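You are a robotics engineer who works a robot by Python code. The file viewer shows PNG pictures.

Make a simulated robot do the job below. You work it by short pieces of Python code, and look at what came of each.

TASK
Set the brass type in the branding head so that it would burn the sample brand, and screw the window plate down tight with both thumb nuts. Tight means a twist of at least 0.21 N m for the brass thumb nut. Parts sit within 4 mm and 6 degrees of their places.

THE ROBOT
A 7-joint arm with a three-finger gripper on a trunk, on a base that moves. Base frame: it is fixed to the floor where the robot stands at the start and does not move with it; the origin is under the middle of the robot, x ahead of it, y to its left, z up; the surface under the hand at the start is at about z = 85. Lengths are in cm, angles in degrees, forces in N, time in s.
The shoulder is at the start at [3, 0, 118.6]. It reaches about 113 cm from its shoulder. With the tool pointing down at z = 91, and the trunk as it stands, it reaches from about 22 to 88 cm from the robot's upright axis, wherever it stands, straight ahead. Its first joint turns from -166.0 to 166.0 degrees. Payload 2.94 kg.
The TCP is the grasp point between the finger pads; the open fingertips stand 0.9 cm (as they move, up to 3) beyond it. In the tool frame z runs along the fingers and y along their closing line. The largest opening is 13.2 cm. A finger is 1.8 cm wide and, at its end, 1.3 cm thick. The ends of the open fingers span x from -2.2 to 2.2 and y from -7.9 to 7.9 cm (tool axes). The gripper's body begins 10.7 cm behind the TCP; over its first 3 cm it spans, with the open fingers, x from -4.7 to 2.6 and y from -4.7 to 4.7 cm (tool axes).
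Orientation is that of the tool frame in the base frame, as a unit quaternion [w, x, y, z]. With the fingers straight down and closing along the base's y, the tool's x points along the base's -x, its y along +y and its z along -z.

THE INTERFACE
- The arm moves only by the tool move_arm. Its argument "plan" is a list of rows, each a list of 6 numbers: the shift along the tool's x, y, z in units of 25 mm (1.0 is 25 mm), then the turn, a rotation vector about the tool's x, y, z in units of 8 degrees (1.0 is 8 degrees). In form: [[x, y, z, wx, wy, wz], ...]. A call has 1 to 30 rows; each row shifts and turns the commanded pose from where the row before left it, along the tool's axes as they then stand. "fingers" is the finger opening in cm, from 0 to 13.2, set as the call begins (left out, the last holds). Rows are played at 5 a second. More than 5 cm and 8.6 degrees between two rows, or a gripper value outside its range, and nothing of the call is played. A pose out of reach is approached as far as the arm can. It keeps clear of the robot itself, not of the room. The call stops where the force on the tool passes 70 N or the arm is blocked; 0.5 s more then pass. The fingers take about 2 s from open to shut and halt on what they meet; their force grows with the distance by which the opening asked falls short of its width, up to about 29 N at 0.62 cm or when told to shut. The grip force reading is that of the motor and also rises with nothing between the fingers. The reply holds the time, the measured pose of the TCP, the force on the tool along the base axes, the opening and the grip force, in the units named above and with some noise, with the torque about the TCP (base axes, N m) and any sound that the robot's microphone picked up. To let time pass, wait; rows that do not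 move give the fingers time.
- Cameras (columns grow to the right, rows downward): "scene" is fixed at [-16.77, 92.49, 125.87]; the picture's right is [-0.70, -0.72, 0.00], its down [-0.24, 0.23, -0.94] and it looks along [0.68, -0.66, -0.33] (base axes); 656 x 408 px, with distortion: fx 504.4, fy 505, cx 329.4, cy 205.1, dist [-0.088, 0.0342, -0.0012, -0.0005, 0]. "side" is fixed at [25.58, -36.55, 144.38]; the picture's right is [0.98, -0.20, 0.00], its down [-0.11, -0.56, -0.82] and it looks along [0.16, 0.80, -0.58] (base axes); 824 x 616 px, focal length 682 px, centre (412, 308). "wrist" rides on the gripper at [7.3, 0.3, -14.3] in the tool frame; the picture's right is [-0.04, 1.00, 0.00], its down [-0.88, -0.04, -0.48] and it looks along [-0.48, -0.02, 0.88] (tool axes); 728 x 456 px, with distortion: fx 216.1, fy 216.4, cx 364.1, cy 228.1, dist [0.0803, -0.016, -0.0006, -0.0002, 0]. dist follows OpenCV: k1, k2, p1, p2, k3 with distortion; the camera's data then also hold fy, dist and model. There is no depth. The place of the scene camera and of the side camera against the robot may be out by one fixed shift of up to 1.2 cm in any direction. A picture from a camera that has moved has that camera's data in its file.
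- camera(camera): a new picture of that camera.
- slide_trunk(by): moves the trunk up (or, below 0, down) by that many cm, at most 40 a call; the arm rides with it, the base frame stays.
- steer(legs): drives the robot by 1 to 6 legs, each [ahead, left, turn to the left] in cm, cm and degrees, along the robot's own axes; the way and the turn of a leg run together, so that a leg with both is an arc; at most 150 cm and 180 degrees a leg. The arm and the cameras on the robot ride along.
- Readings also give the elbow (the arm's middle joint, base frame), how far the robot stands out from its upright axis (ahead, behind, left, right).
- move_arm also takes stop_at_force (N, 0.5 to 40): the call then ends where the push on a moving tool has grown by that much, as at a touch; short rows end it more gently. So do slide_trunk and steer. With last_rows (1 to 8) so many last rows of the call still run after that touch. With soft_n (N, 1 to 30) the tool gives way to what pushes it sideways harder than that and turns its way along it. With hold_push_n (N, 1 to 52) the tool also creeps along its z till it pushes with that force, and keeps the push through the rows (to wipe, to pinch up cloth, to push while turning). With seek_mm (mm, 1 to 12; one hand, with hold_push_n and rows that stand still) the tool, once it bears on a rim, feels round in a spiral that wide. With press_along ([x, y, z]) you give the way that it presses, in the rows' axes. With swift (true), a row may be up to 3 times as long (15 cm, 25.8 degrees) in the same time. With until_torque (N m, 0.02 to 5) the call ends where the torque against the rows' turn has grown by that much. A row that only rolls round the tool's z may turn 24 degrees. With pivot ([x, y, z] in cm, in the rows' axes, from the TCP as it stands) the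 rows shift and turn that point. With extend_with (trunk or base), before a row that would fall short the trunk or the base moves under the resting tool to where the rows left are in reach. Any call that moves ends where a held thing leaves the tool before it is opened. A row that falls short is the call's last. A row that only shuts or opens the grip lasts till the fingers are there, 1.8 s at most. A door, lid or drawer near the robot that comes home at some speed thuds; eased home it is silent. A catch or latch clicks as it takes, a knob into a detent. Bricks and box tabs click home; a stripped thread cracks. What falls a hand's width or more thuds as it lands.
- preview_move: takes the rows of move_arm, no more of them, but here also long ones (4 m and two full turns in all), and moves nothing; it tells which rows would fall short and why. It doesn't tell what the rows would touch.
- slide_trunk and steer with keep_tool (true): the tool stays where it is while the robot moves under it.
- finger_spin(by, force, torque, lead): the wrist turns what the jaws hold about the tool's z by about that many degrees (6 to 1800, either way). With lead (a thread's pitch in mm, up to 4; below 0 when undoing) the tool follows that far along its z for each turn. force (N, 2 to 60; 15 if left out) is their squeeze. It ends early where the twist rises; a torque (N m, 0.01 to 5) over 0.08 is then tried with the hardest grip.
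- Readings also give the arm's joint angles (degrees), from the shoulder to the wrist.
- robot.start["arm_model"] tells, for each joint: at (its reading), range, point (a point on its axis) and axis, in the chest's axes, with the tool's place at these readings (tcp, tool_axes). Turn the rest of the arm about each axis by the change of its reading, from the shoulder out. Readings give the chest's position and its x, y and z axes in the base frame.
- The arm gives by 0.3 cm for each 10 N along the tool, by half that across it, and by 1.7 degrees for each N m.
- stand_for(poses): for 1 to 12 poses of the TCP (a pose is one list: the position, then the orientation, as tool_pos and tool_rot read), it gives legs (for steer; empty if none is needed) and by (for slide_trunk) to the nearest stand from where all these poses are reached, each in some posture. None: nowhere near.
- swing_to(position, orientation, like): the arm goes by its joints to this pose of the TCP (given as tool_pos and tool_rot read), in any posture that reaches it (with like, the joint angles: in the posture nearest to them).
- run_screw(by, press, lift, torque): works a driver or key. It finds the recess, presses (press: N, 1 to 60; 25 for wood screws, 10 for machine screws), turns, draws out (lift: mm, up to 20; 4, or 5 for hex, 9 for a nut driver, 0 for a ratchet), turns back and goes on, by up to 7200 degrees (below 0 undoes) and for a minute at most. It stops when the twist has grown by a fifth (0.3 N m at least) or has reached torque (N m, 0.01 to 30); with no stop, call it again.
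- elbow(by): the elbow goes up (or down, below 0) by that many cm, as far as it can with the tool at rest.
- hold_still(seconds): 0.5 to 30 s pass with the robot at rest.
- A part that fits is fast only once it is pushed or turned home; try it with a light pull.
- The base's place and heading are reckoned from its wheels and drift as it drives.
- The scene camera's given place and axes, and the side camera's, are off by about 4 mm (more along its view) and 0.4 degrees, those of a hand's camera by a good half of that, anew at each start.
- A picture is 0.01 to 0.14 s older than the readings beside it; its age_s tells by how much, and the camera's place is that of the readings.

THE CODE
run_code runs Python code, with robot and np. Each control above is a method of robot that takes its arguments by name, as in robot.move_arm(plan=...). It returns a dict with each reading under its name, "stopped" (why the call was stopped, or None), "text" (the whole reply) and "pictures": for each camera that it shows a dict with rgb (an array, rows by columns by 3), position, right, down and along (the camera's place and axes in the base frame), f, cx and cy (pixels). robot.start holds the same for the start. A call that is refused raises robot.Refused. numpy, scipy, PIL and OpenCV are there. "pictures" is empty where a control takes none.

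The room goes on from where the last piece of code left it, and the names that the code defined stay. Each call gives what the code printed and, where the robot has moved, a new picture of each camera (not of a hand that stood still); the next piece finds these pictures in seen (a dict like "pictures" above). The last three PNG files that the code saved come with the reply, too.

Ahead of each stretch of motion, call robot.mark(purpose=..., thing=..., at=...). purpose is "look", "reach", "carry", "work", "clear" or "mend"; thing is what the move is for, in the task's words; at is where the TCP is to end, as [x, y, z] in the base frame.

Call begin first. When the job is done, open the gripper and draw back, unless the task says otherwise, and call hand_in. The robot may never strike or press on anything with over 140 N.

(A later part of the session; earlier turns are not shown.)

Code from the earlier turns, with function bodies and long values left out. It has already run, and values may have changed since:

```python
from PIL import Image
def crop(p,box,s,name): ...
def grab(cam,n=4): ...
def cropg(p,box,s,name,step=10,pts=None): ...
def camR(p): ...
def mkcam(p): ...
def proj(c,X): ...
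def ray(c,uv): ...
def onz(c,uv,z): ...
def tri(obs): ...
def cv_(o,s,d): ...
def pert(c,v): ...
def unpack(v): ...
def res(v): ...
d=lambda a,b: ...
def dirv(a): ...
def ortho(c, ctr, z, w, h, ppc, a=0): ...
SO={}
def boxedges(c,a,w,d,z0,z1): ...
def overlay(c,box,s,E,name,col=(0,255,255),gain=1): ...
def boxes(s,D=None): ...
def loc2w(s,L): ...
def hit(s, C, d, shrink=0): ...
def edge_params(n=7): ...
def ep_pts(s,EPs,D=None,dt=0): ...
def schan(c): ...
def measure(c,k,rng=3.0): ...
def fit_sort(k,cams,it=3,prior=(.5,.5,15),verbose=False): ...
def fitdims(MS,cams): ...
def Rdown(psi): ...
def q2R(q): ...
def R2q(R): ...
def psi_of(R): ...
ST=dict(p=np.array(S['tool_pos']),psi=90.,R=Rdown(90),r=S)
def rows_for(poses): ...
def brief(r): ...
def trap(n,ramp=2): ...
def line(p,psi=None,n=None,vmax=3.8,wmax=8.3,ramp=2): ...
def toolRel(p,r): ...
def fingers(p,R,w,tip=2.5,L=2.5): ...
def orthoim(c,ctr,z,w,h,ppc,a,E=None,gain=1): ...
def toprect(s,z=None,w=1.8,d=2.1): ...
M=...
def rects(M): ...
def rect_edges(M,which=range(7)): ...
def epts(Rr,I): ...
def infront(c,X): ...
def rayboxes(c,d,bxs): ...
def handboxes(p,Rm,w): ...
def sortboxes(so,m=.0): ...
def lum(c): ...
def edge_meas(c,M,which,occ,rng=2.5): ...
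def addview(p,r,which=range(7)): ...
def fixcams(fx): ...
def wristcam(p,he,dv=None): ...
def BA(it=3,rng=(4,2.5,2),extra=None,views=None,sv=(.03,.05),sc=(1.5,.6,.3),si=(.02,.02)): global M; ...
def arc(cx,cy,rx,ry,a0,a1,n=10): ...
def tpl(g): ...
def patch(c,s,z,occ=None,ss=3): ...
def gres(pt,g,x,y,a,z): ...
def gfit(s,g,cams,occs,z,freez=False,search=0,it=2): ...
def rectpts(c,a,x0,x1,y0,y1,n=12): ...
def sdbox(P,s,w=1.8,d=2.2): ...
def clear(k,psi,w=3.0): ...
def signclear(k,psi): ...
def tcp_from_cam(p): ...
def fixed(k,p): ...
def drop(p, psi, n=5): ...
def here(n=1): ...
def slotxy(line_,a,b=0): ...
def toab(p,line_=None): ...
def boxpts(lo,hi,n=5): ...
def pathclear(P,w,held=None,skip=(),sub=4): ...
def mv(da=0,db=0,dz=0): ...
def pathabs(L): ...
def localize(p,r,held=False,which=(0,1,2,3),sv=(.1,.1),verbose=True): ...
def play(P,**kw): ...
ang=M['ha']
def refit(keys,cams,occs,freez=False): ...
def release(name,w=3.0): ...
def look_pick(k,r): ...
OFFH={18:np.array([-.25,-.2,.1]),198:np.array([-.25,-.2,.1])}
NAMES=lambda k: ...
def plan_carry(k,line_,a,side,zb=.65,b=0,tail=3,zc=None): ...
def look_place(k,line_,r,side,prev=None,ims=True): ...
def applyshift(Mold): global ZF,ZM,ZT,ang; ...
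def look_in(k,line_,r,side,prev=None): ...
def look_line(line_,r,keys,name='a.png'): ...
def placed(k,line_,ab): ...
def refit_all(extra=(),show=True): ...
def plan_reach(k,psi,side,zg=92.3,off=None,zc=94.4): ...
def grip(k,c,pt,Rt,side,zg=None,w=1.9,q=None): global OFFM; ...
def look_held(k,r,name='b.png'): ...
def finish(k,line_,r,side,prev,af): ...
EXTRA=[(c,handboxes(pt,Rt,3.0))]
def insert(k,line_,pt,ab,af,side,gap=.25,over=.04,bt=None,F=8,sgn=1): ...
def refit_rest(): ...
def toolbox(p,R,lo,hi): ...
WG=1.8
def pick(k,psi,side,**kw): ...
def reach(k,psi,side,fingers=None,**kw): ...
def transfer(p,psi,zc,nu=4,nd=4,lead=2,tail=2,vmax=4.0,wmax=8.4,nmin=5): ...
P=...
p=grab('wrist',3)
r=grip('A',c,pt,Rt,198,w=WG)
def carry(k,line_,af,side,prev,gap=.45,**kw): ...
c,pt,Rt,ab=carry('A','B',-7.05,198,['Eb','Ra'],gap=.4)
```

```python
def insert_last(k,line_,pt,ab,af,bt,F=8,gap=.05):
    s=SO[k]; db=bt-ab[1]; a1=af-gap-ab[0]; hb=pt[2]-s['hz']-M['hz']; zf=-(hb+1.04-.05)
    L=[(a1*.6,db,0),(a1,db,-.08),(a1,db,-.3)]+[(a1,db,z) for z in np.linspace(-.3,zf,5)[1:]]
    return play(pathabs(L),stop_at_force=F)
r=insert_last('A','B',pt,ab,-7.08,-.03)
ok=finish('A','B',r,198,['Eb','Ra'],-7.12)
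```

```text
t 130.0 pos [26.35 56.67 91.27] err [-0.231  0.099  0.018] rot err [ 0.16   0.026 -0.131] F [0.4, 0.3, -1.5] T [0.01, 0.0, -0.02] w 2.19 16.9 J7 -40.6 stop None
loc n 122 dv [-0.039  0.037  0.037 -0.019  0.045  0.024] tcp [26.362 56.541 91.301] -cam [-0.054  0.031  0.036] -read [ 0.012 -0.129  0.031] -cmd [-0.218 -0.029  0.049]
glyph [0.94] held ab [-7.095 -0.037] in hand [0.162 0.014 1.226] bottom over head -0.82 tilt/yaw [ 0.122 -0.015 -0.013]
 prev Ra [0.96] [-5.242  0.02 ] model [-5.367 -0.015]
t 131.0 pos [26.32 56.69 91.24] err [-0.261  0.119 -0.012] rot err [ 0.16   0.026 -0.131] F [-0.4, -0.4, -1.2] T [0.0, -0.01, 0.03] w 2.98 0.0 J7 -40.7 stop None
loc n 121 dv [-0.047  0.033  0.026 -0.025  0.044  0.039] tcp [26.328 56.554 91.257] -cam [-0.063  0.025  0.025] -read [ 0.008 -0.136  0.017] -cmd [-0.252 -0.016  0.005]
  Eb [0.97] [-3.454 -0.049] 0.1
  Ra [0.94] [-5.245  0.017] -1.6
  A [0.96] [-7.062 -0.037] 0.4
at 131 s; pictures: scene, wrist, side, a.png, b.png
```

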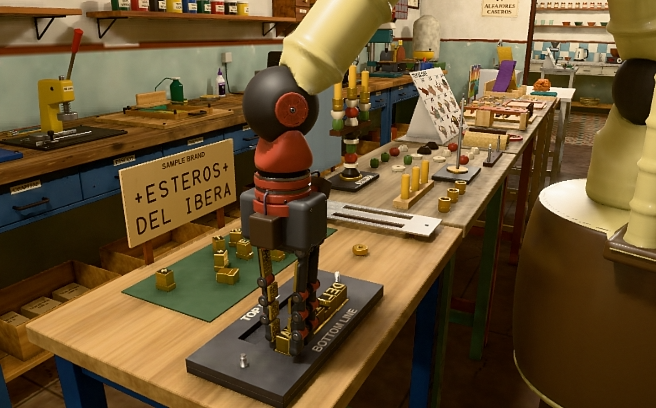

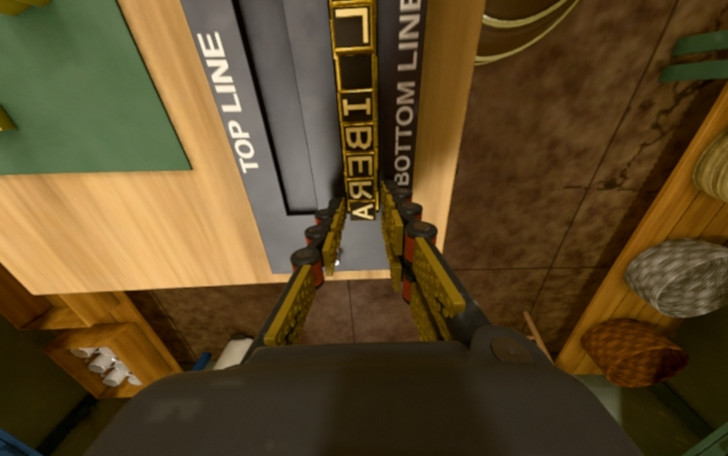

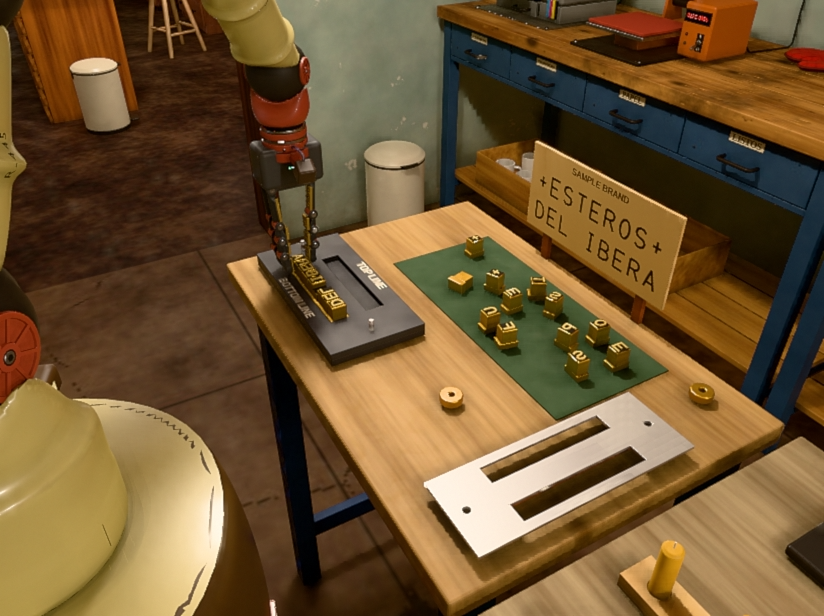

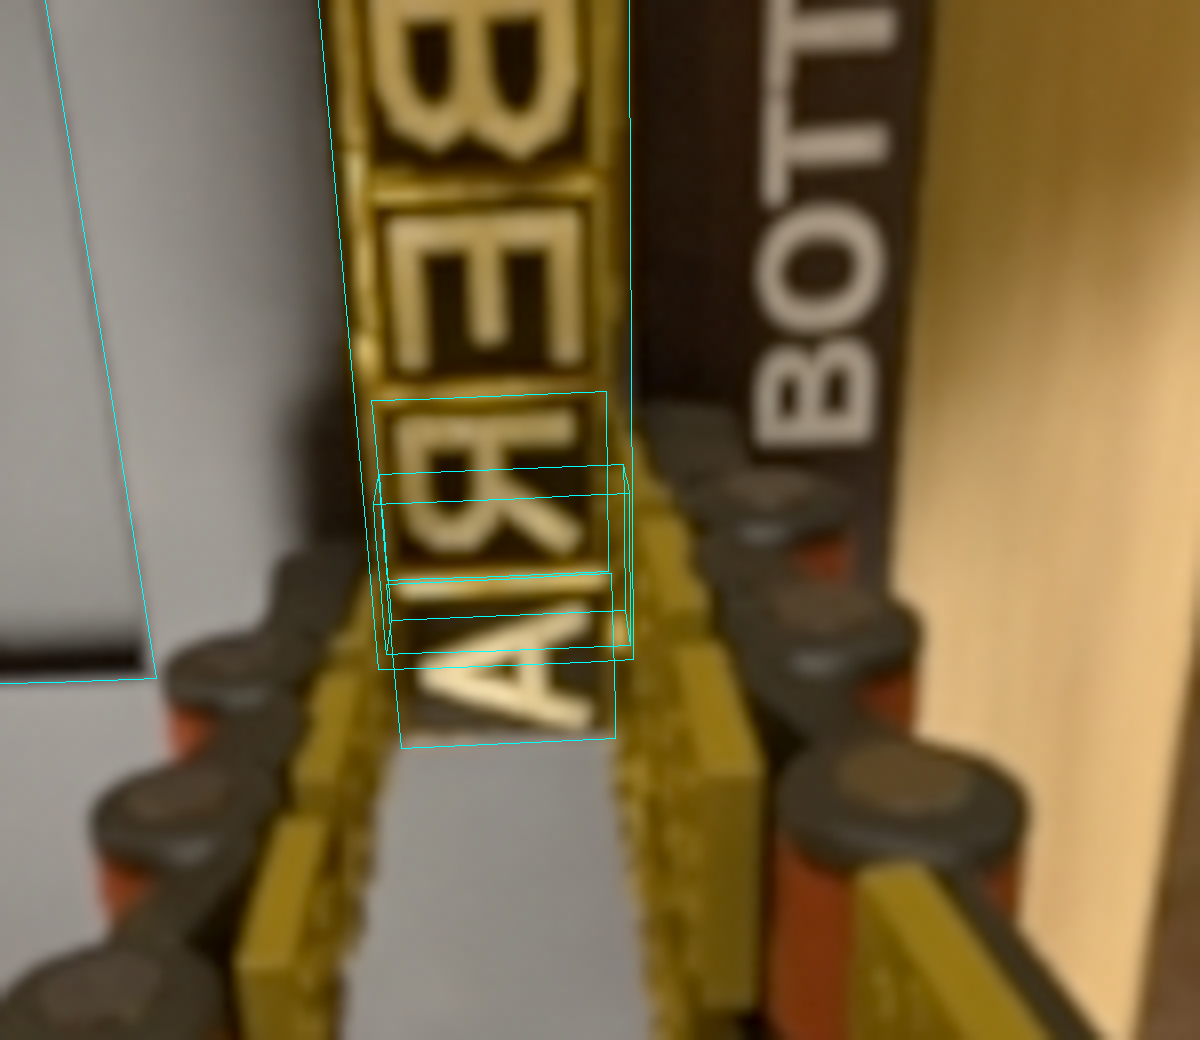

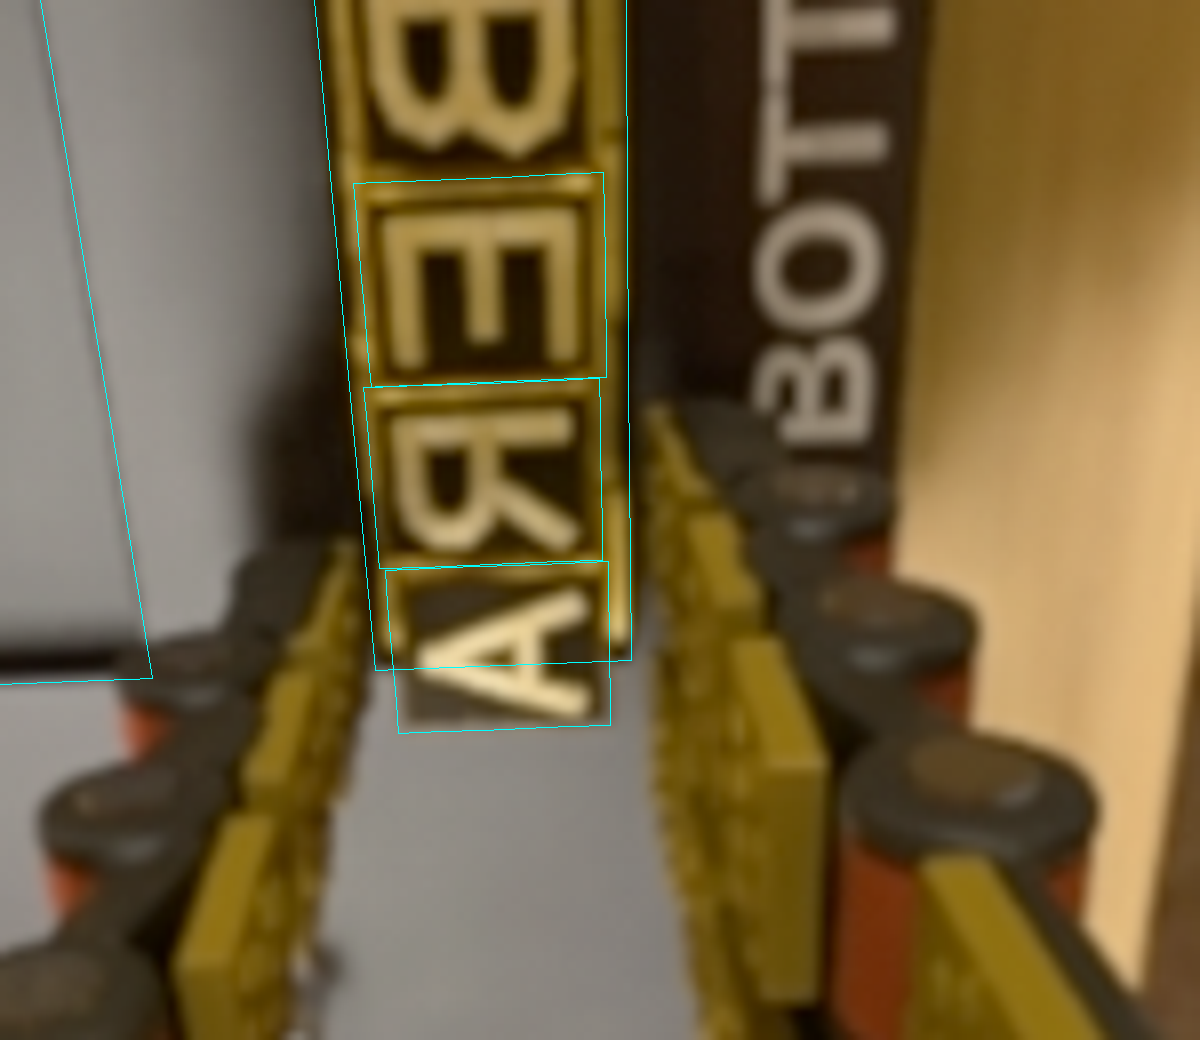

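```python
refit_rest()
Lr=SO['Rb']; Pk=np.r_[rectpts(SO['+b']['p'],SO['+b']['a'],-2.2,2.2,1.5,2.8,25)]; print('finger to lying R',sdbox(Pk,Lr,2.8,3.6))
r=pick('+b',SO['+b']['a'],198)
c,pt,Rt,ab=carry('+b','T',7.35,198,[],gap=.3,zc=96.2)
```

```text
finger to lying R 0.37511151533517206
13 rows; clear {'Ra': (0.23, 0), 'Eb': (0.68, 0), 'A': (0.17, 0), '+b': (0.35, 13)}
t 133.9 pos [55.82 47.63 92.47] err [-0.108  0.063  0.212] rot err [ 0.04  -0.107 -0.213] F [-0.5, -0.7, -0.1] T [0.02, 0.01, -0.01] w 2.98 0.1 J7 1.3 stop None
loc n 122 dv [ 0.103  0.089  0.031  0.016 -0.071  0.002] tcp [55.736 47.592 92.404] -cam [0.12  0.094 0.04 ] -read [-0.084 -0.038 -0.066] -cmd [-0.192  0.024  0.146]
glyph [0.88] moved [-0.058 -0.041  0.   ] -0.5 in hand [ 0.25  -0.058  3.598] model in hand [ 0.179 -0.065  3.598]
t 135.1 pos [55.85 47.53 90.06] err [-0.077  0.068 -0.014] rot err [-0.067 -0.147 -0.174] F [0.4, -0.1, -0.6] T [0.01, 0.01, 0.04] w 2.98 0.1 J7 1.2 stop None
t 136.4 pos [55.84 47.52 90.03] err [-0.087  0.058 -0.044] rot err [ 0.     0.    -0.066] F [-0.2, -0.4, 0.4] T [0.02, 0.0, 0.01] w 2.17 16.5 J7 1.1 stop None
loc n 96 dv [-0.002  0.002 -0.03  -0.085 -0.063  0.023] tcp [55.818 47.436 90.071] -cam [ 0.012 -0.017 -0.03 ] -read [-0.022 -0.084  0.041] -cmd [-0.108 -0.026 -0.003]
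model in hand [0.203 0.108 1.265] hz 4.79
glyph [0.86] in hand [0.188 0.047 1.265] yaw 2.2
offset 0.2029028828978421
15 rows; clear {}
t 139.8 pos [36.09 44.51 92.81] err [-0.197 -0.362 -0.12 ] rot err [ 0.026 -0.16  -0.131] F [0.9, 0.0, -1.1] T [0.01, 0.01, -0.01] w 2.17 16.6 J7 -54.0 stop None
loc n 118 dv [ 0.073  0.092 -0.044 -0.04  -0.022 -0.055] tcp [36.009 44.702 92.849] -cam [ 0.085  0.084 -0.05 ] -read [-0.081  0.192  0.039] -cmd [-0.278 -0.17  -0.081]
glyph [0.96] held ab [ 7.124 -0.102] in hand [0.124 0.022 1.265] bottom over head 0.69 tilt/yaw [-0.04  -0.341 -0.198]
at 140 s; pictures: scene, wrist, side, c.png, b.png, a.png
```

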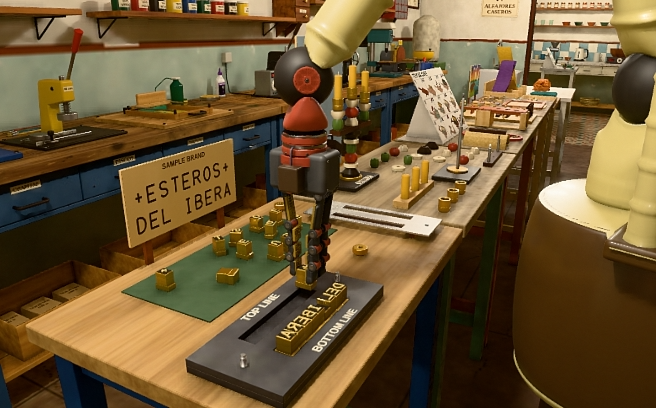

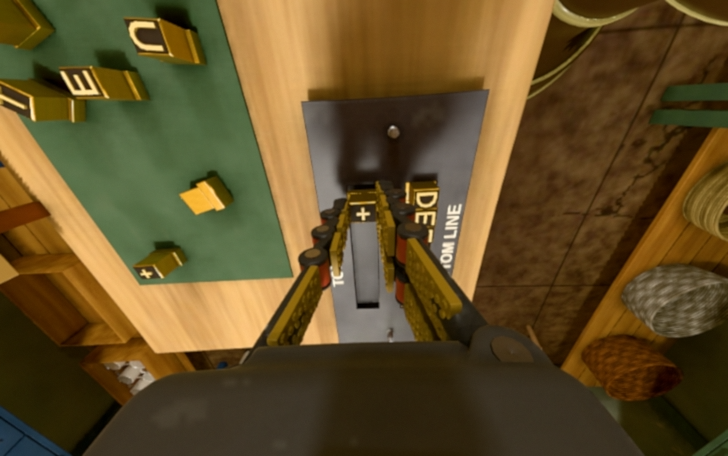

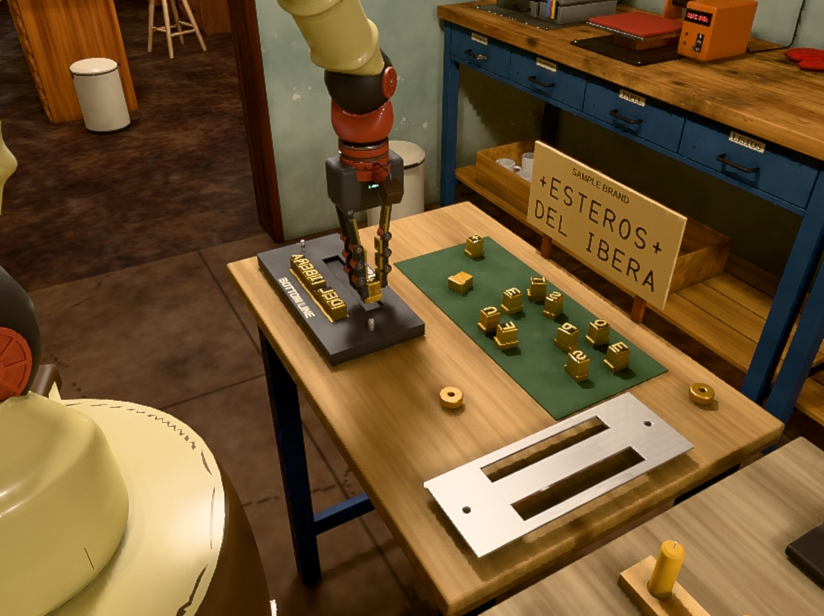

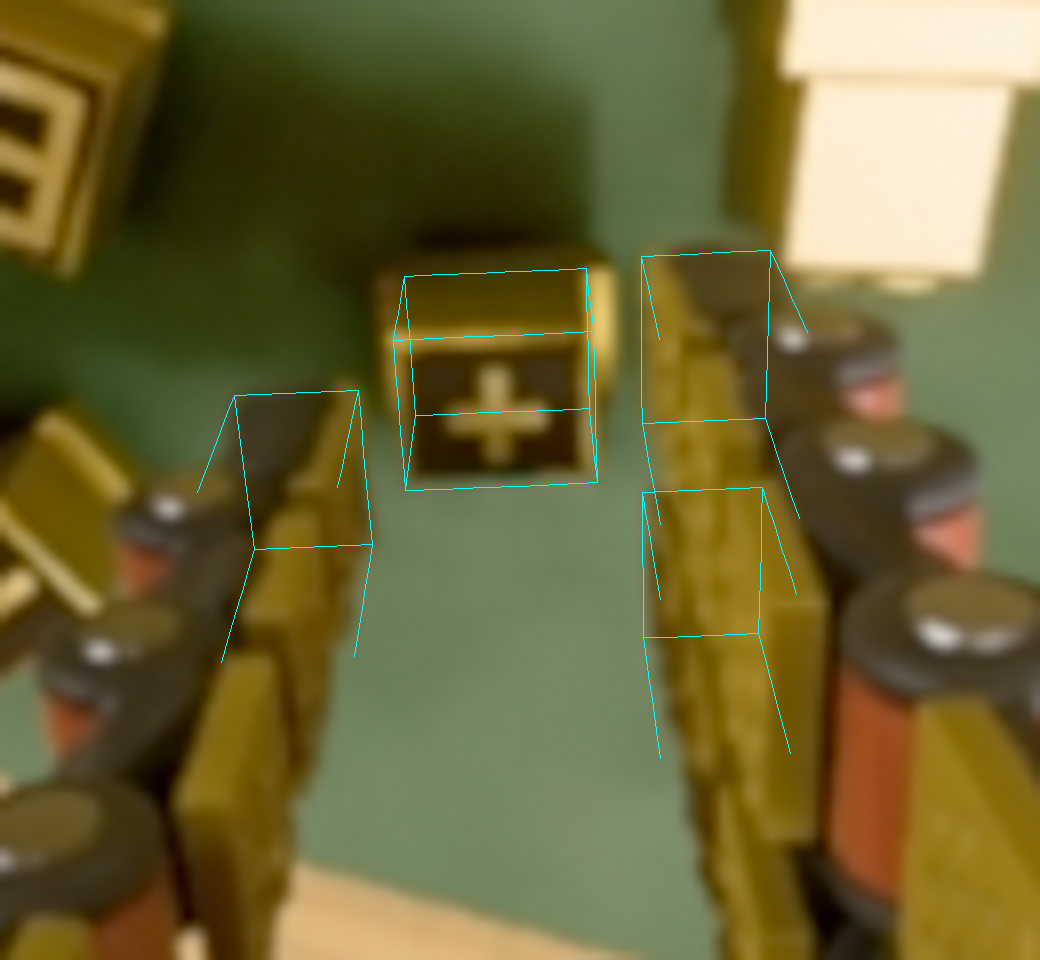

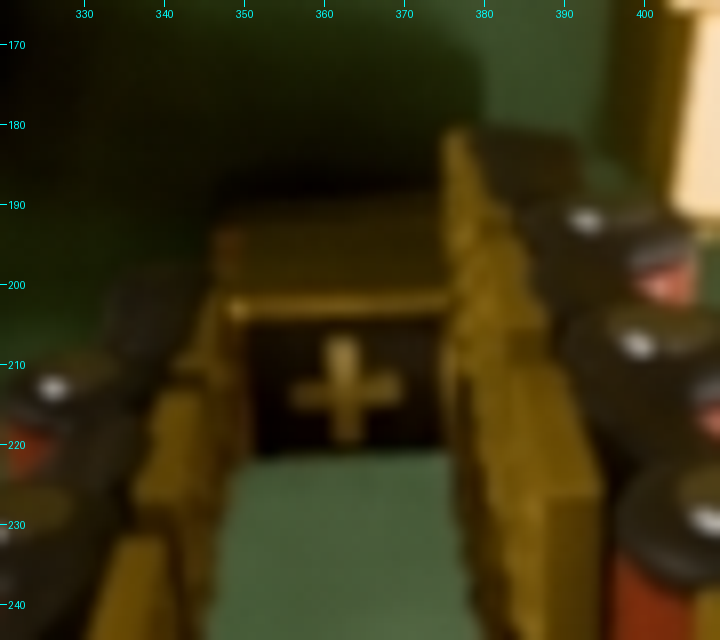

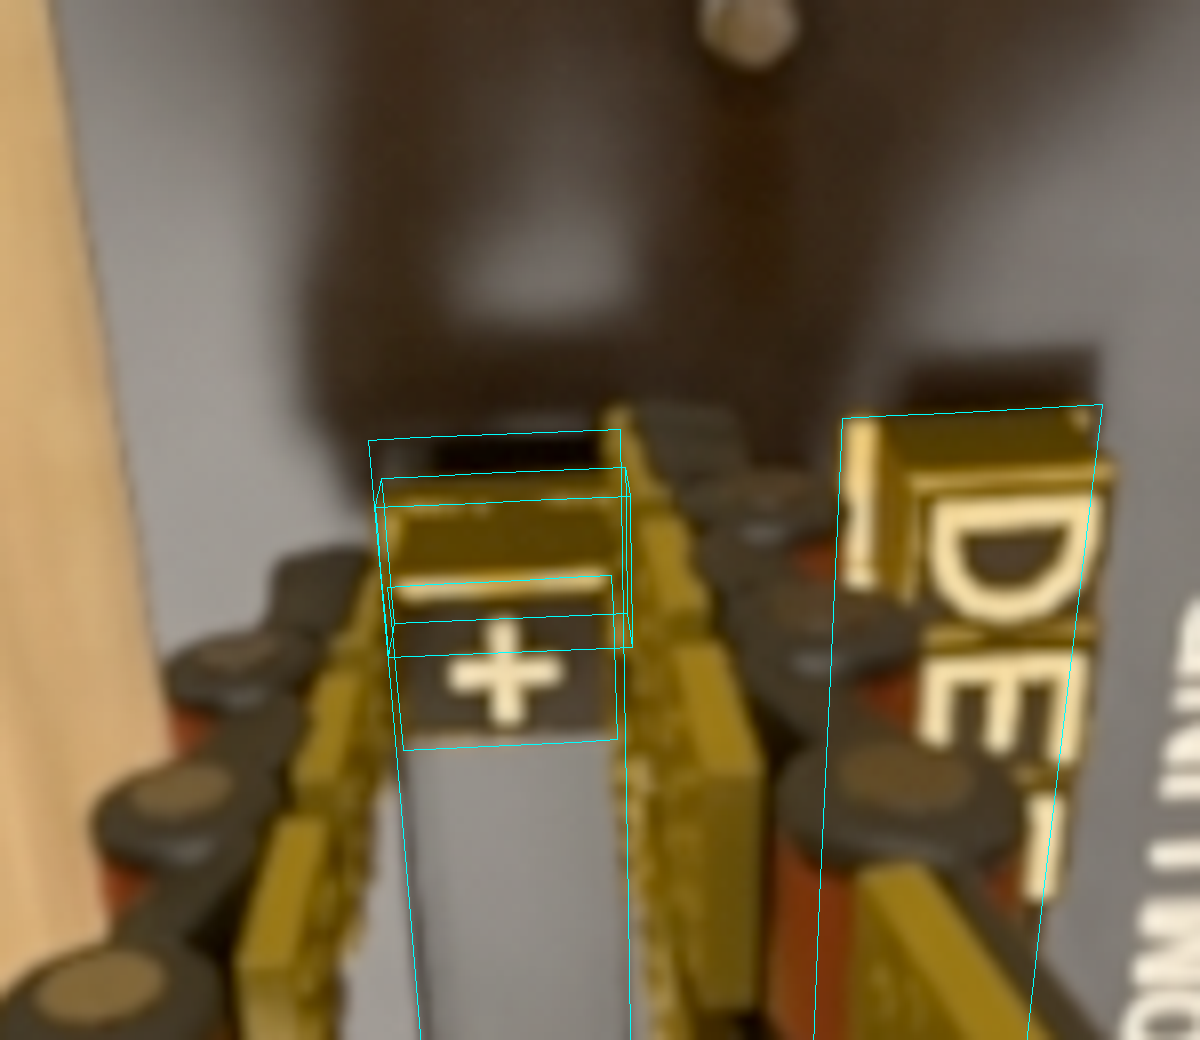

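```python
OFFB=-.23
def blend(pt,ab):
    ob=(pt-ST['p'])@dirv(ang); print('hover offset b',round(ob,2),'usual',round(OFFB,2)); return ab+[0,.55*(OFFB-ob)]
def finish(k,line_,r,side,prev,af):
    global OFFB
    c,pt,Rt,ab=look_in(k,line_,r,side,prev[-1:])
    hb=pt[2]-SO[k]['hz']-M['hz']
    if hb<-.75 and abs(ab[0]-af)<.2:
        r=release(NAMES(k)); placed(k,line_,ab); c,pt,Rt=look_line(line_,r,prev[-2:]+[k],'d.png')
        OFFB=.5*OFFB+.5*((pt-ST['p'])@dirv(ang)); o=pt-ST['p']; OFFH[side]=o+(OFFB-o@dirv(ang))*dirv(ang); return True
    print('NOT RELEASED'); return False
r=insert('+b','T',pt,blend(pt,ab),7.36,198,bt=0,gap=.24,over=.04)
assert finish('+b','T',r,198,[],7.35)
refit_rest()
r=pick('Ec',SO['Ec']['a'],18)
OFFH[18]=OFFH[198]+[.06,-.2,0]
c,pt,Rt,ab=carry('Ec','T',7.25-1.8,18,['+b'],gap=.4,zc=96.2)
Image.open('d.png').save('d.png')
```

```text
hover offset b -0.32 usual -0.23
t 141.8 pos [36.23 44.47 91.13] err [-0.194 -0.157 -0.109] rot err [ 0.026 -0.16  -0.131] F [-0.4, 0.2, -1.5] T [0.03, 0.05, -0.02] w 2.17 16.8 J7 -54.2 stop None
loc n 113 dv [ 0.053  0.052 -0.116 -0.059  0.081 -0.039] tcp [36.123 44.574 91.12 ] -cam [ 0.037  0.039 -0.121] -read [-0.107  0.104 -0.01 ] -cmd [-0.302 -0.052 -0.12 ]
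glyph [0.96] held ab [ 7.283 -0.034] in hand [0.124 0.022 1.265] bottom over head -1.04 tilt/yaw [-0.105 -0.34  -0.149]
t 142.5 pos [36.26 44.49 91.16] err [-0.164 -0.137 -0.079] rot err [-0.067 -0.093 -0.131] F [-0.2, -0.7, -0.2] T [-0.01, 0.04, 0.02] w 2.98 0.0 J7 -54.3 stop None
loc n 125 dv [ 0.062  0.045 -0.117 -0.052  0.081 -0.034] tcp [36.155 44.597 91.146] -cam [ 0.046  0.033 -0.12 ] -read [-0.105  0.107 -0.014] -cmd [-0.269 -0.029 -0.093]
  +b [0.97] [ 7.386 -0.026] -0.1
10 rows; clear {'+b': (0.1, 0), 'Ec': (0.35, 10)}
t 144.8 pos [56.54 41.85 92.07] err [-0.178  0.081 -0.084] rot err [-0.067 -0.093 -0.189] F [-0.7, -0.4, -0.6] T [-0.02, -0.01, 0.01] w 2.98 0.1 J7 -69.8 stop None
loc n 95 dv [-0.012 -0.012  0.007 -0.043 -0.019 -0.014] tcp [56.462 41.782 92.07 ] -cam [-0.006 -0.023  0.001] -read [-0.078 -0.068 -0.   ] -cmd [-0.256  0.013 -0.084]
glyph [0.97] moved [ 0.008 -0.047  0.   ] 0.2 in hand [ 0.094 -0.026  3.265] model in hand [ 0.046 -0.033  3.264]
t 146.1 pos [56.62 41.64 90.14] err [-0.155 -0.102 -0.164] rot err [-0.067 -0.093 -0.189] F [0.5, -0.8, 0.8] T [-0.01, -0.01, 0.03] w 2.98 0.0 J7 -69.9 stop None
t 147.4 pos [56.62 41.64 90.14] err [-0.155 -0.102 -0.164] rot err [-0.227 -0.118 -0.189] F [1.3, -0.1, 0.0] T [0.03, -0.06, -0.01] w 2.21 16.9 J7 -69.9 stop None
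loc n 82 dv [-0.083  0.004 -0.069 -0.05  -0.045 -0.121] tcp [56.568 41.695 90.247] -cam [-0.057 -0.004 -0.077] -read [-0.052  0.055  0.107] -cmd [-0.207 -0.046 -0.056]
model in hand [-0.016  0.042  1.441] hz 4.97
glyph [0.97] in hand [-0.027  0.024  1.441] yaw 0.1
offset -0.027479331631592982
29 rows; clear {'+b': (0.32, 28)}
t 153.6 pos [35.58 46.87 93.03] err [-0.071  0.047 -0.048] rot err [ 0.211 -0.294  0.029] F [-0.9, -1.1, -1.6] T [-0.02, 0.02, 0.01] w 2.21 16.8 J7 127.4 stop None
loc n 146 dv [ 0.004 -0.136 -0.098 -0.036  0.074 -0.024] tcp [35.378 46.627 92.965] -cam [-0.018 -0.146 -0.096] -read [-0.202 -0.243 -0.065] -cmd [-0.273 -0.196 -0.113]
glyph [0.93] held ab [ 5.001 -0.06 ] in hand [-0.031  0.024  1.441] bottom over head 0.63 tilt/yaw [ 0.092 -0.119  0.082]
 prev +b None [ 7.386 -0.026] model [ 7.386 -0.026]
at 154 s; pictures: scene, wrist, side, b.png, a.png, d.png
```

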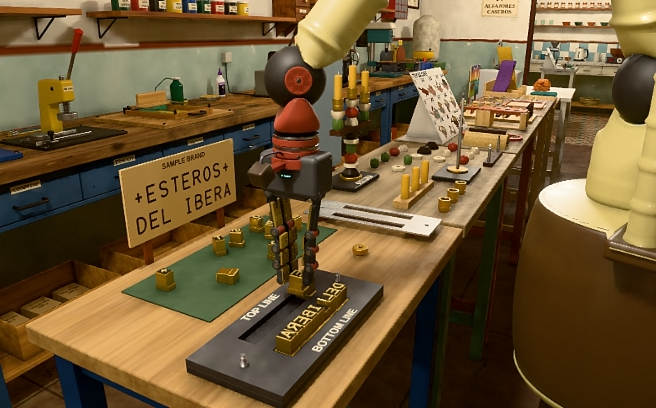

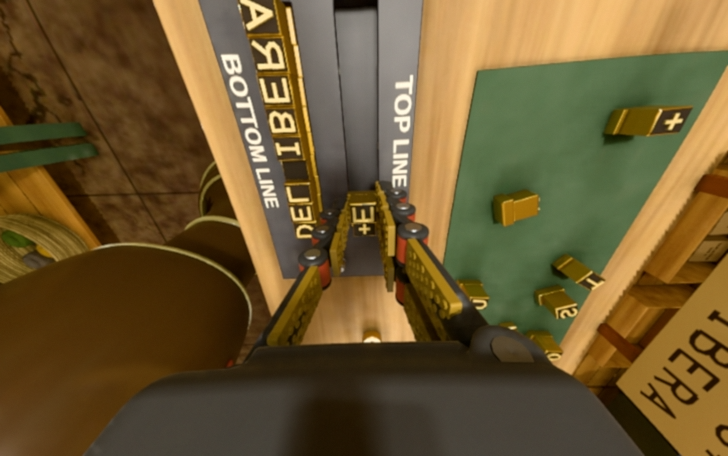

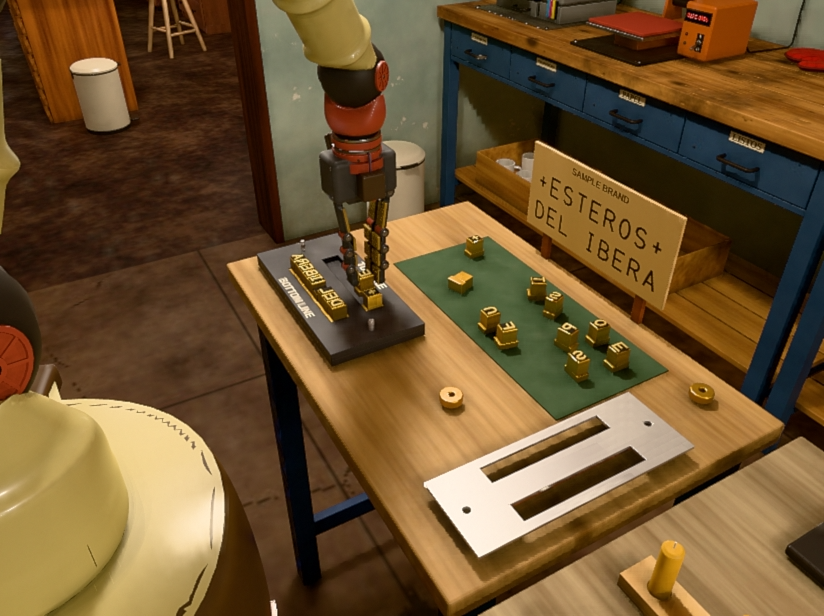

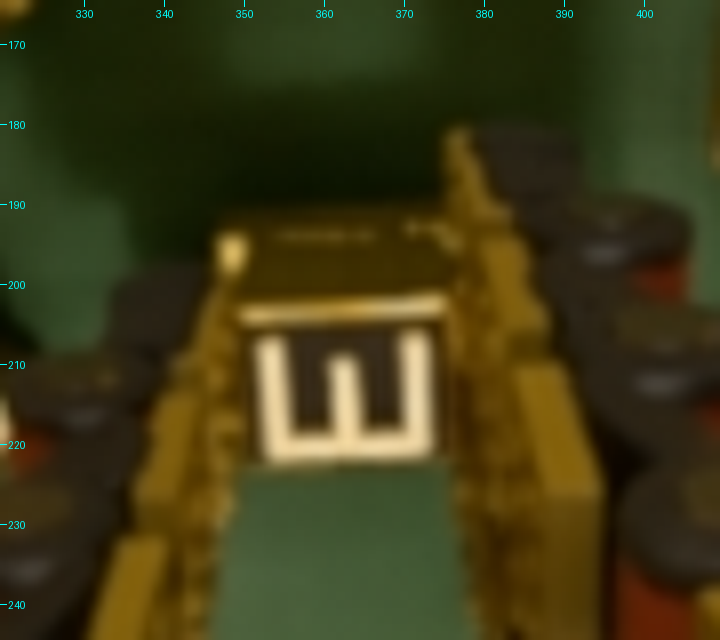

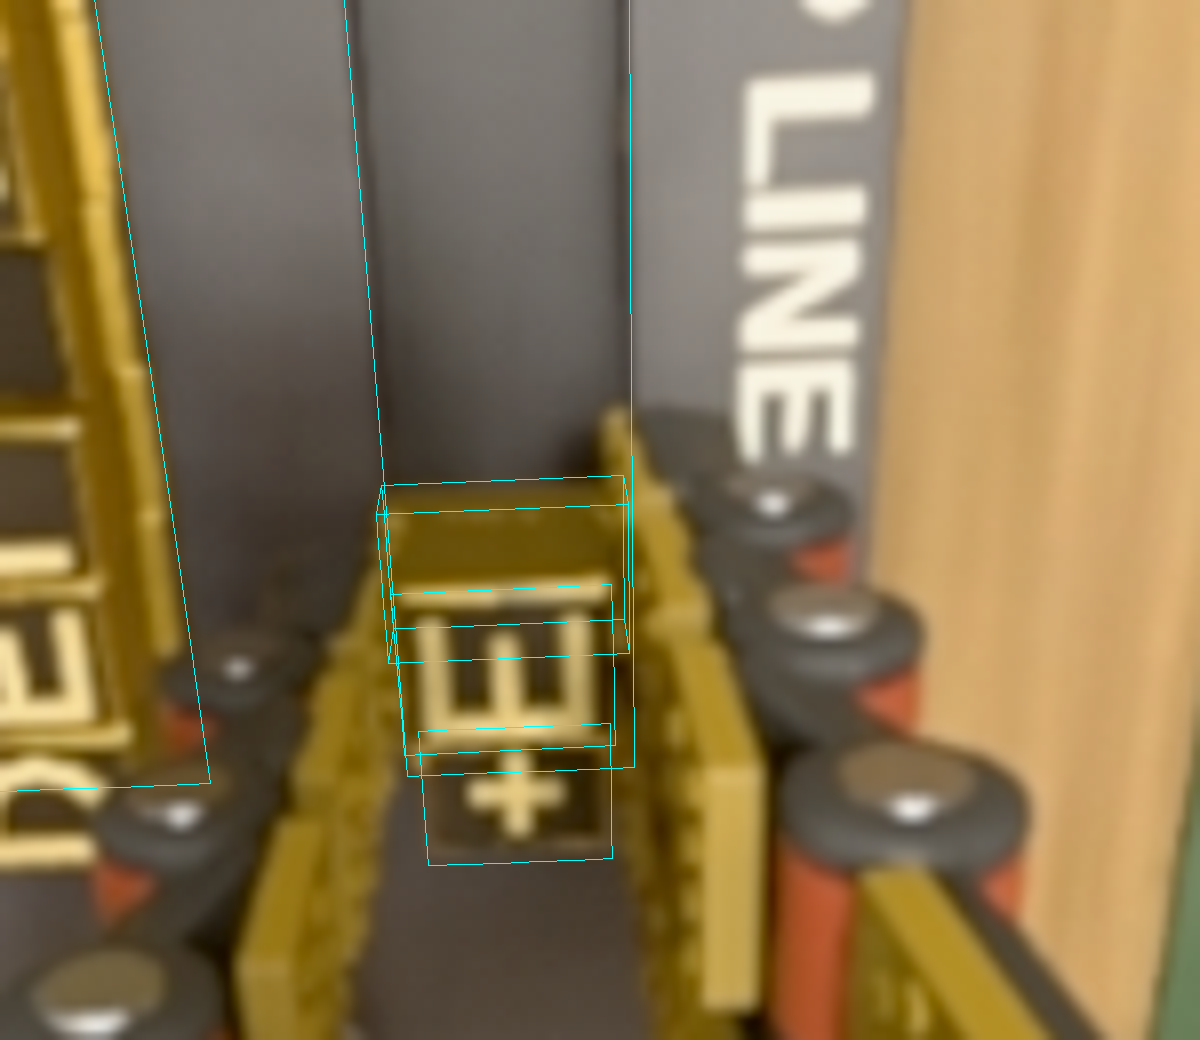

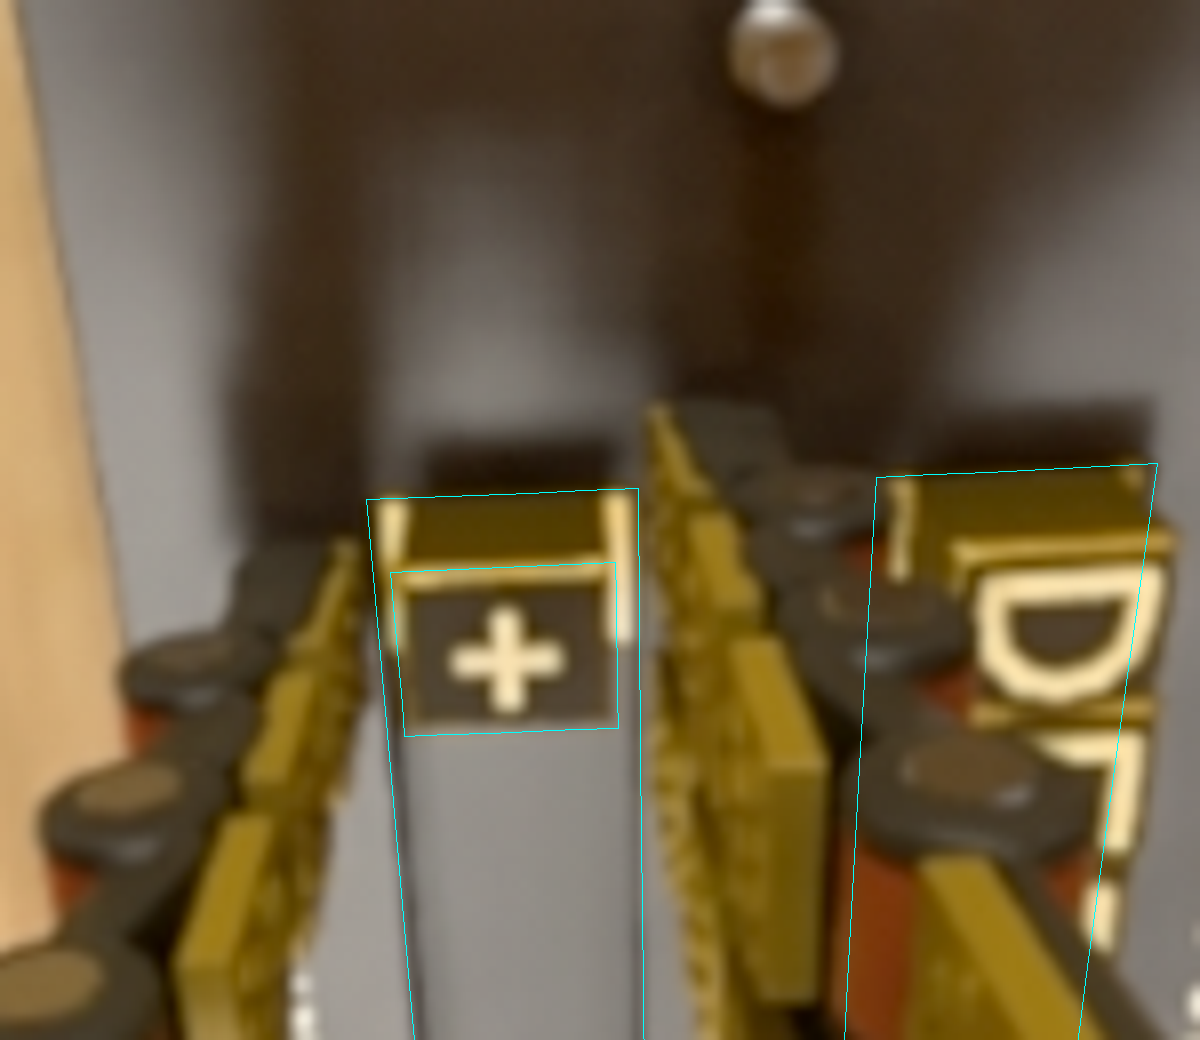

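```python
r=insert('Ec','T',pt,blend(pt,ab),5.47,18,bt=.02,gap=.24,over=.04)
assert finish('Ec','T',r,18,['+b'],5.47)
refit_rest()
r=pick('Sa',SO['Sa']['a'],18)
c,pt,Rt,ab=carry('Sa','T',toab(SO['Ec']['p'])[0]-1.8,18,['+b'],gap=.4,zc=96.2)
Image.open('d.png').save('d.png')
```

```text
hover offset b -0.32 usual -0.25
t 155.5 pos [35.73 46.49 91.47] err [-0.117  0.138  0.023] rot err [ 0.211 -0.295  0.122] F [0.2, 0.3, -1.7] T [-0.01, -0.01, 0.0] w 2.21 17.2 J7 127.0 stop None
loc n 139 dv [ 0.05  -0.143 -0.182  0.032  0.039 -0.036] tcp [35.547 46.25  91.375] -cam [ 0.036 -0.136 -0.187] -read [-0.183 -0.24  -0.095] -cmd [-0.3   -0.102 -0.073]
glyph [0.92] held ab [ 5.415 -0.018] in hand [-0.033  0.024  1.441] bottom over head -0.96 tilt/yaw [ 0.05  -0.078  0.108]
 prev +b [0.98] [ 7.219 -0.031] model [ 7.386 -0.026]
t 156.5 pos [35.71 46.47 91.45] err [-0.137  0.118  0.003] rot err [ 0.026 -0.16   0.122] F [0.3, 0.5, 0.2] T [0.0, 0.03, -0.02] w 2.97 0.0 J7 127.0 stop None
loc n 139 dv [ 0.044 -0.142 -0.173  0.038  0.028 -0.044] tcp [35.527 46.23  91.372] -cam [ 0.032 -0.135 -0.178] -read [-0.183 -0.24  -0.078] -cmd [-0.32  -0.121 -0.075]
  +b [0.99] [ 7.196 -0.025] -0.0
  Ec [0.95] [5.344 0.043] 1.7
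12 rows; clear {'+b': (0.14, 0), 'Ec': (0.2, 0), 'Sa': (0.35, 12), 'T': (0.54, 12)}
t 159.2 pos [62.29 39.33 92.44] err [-0.164 -0.188  0.056] rot err [ 0.256  0.002 -0.205] F [0.0, 0.8, 0.7] T [-0.01, -0.01, -0.02] w 2.97 0.0 J7 85.8 stop None
loc n 102 dv [ 0.012  0.006 -0.008  0.112 -0.04  -0.099] tcp [62.239 39.17  92.375] -cam [ 0.012  0.026 -0.016] -read [-0.051 -0.16  -0.065] -cmd [-0.216 -0.348 -0.009]
glyph [0.95] moved [ 0.    -0.043  0.   ] 0.1 in hand [0.314 0.173 3.571] model in hand [0.348 0.199 3.571]
t 160.5 pos [62.15 39.58 90.33] err [-0.265 -0.241  0.101] rot err [ 0.206 -0.101 -0.205] F [0.0, 0.6, -0.3] T [-0.01, 0.0, -0.02] w 2.97 0.0 J7 86.2 stop None
t 161.9 pos [62.36 39.72 90.19] err [-0.055 -0.101 -0.039] rot err [ 0.103 -0.051 -0.256] F [-1.0, -0.7, 0.3] T [0.0, 0.01, 0.0] w 2.21 16.9 J7 86.2 stop None
loc n 85 dv [ 0.057 -0.11   0.014  0.071 -0.031  0.052] tcp [62.229 39.53  90.21 ] -cam [ 0.07  -0.088  0.009] -read [-0.131 -0.19   0.02 ] -cmd [-0.186 -0.29  -0.019]
model in hand [ 0.03  -0.028  1.404] hz 4.93
glyph [0.94] in hand [0.064 0.03  1.404] yaw -2.6
offset 0.06361018217949416
14 rows; clear {'T': (0.37, 0), 'Ec': (0.28, 13)}
t 165.0 pos [34.84 48.39 93.1 ] err [-0.329 -0.041  0.077] rot err [ 0.025 -0.16   0.029] F [0.4, 0.4, -0.9] T [0.02, 0.06, 0.01] w 2.21 17.5 J7 128.6 stop None
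loc n 152 dv [-0.102 -0.064 -0.167  0.073  0.08   0.015] tcp [34.798 48.248 93.019] -cam [-0.12  -0.046 -0.179] -read [-0.042 -0.142 -0.081] -cmd [-0.371 -0.183 -0.004]
glyph [0.9] held ab [ 3.196 -0.106] in hand [0.054 0.03  1.404] bottom over head 0.72 tilt/yaw [0.02  0.056 0.002]
 prev +b [0.97] [ 7.203 -0.037] model [ 7.196 -0.025]
at 165 s; pictures: scene, wrist, side, b.png, a.png, d.png
```

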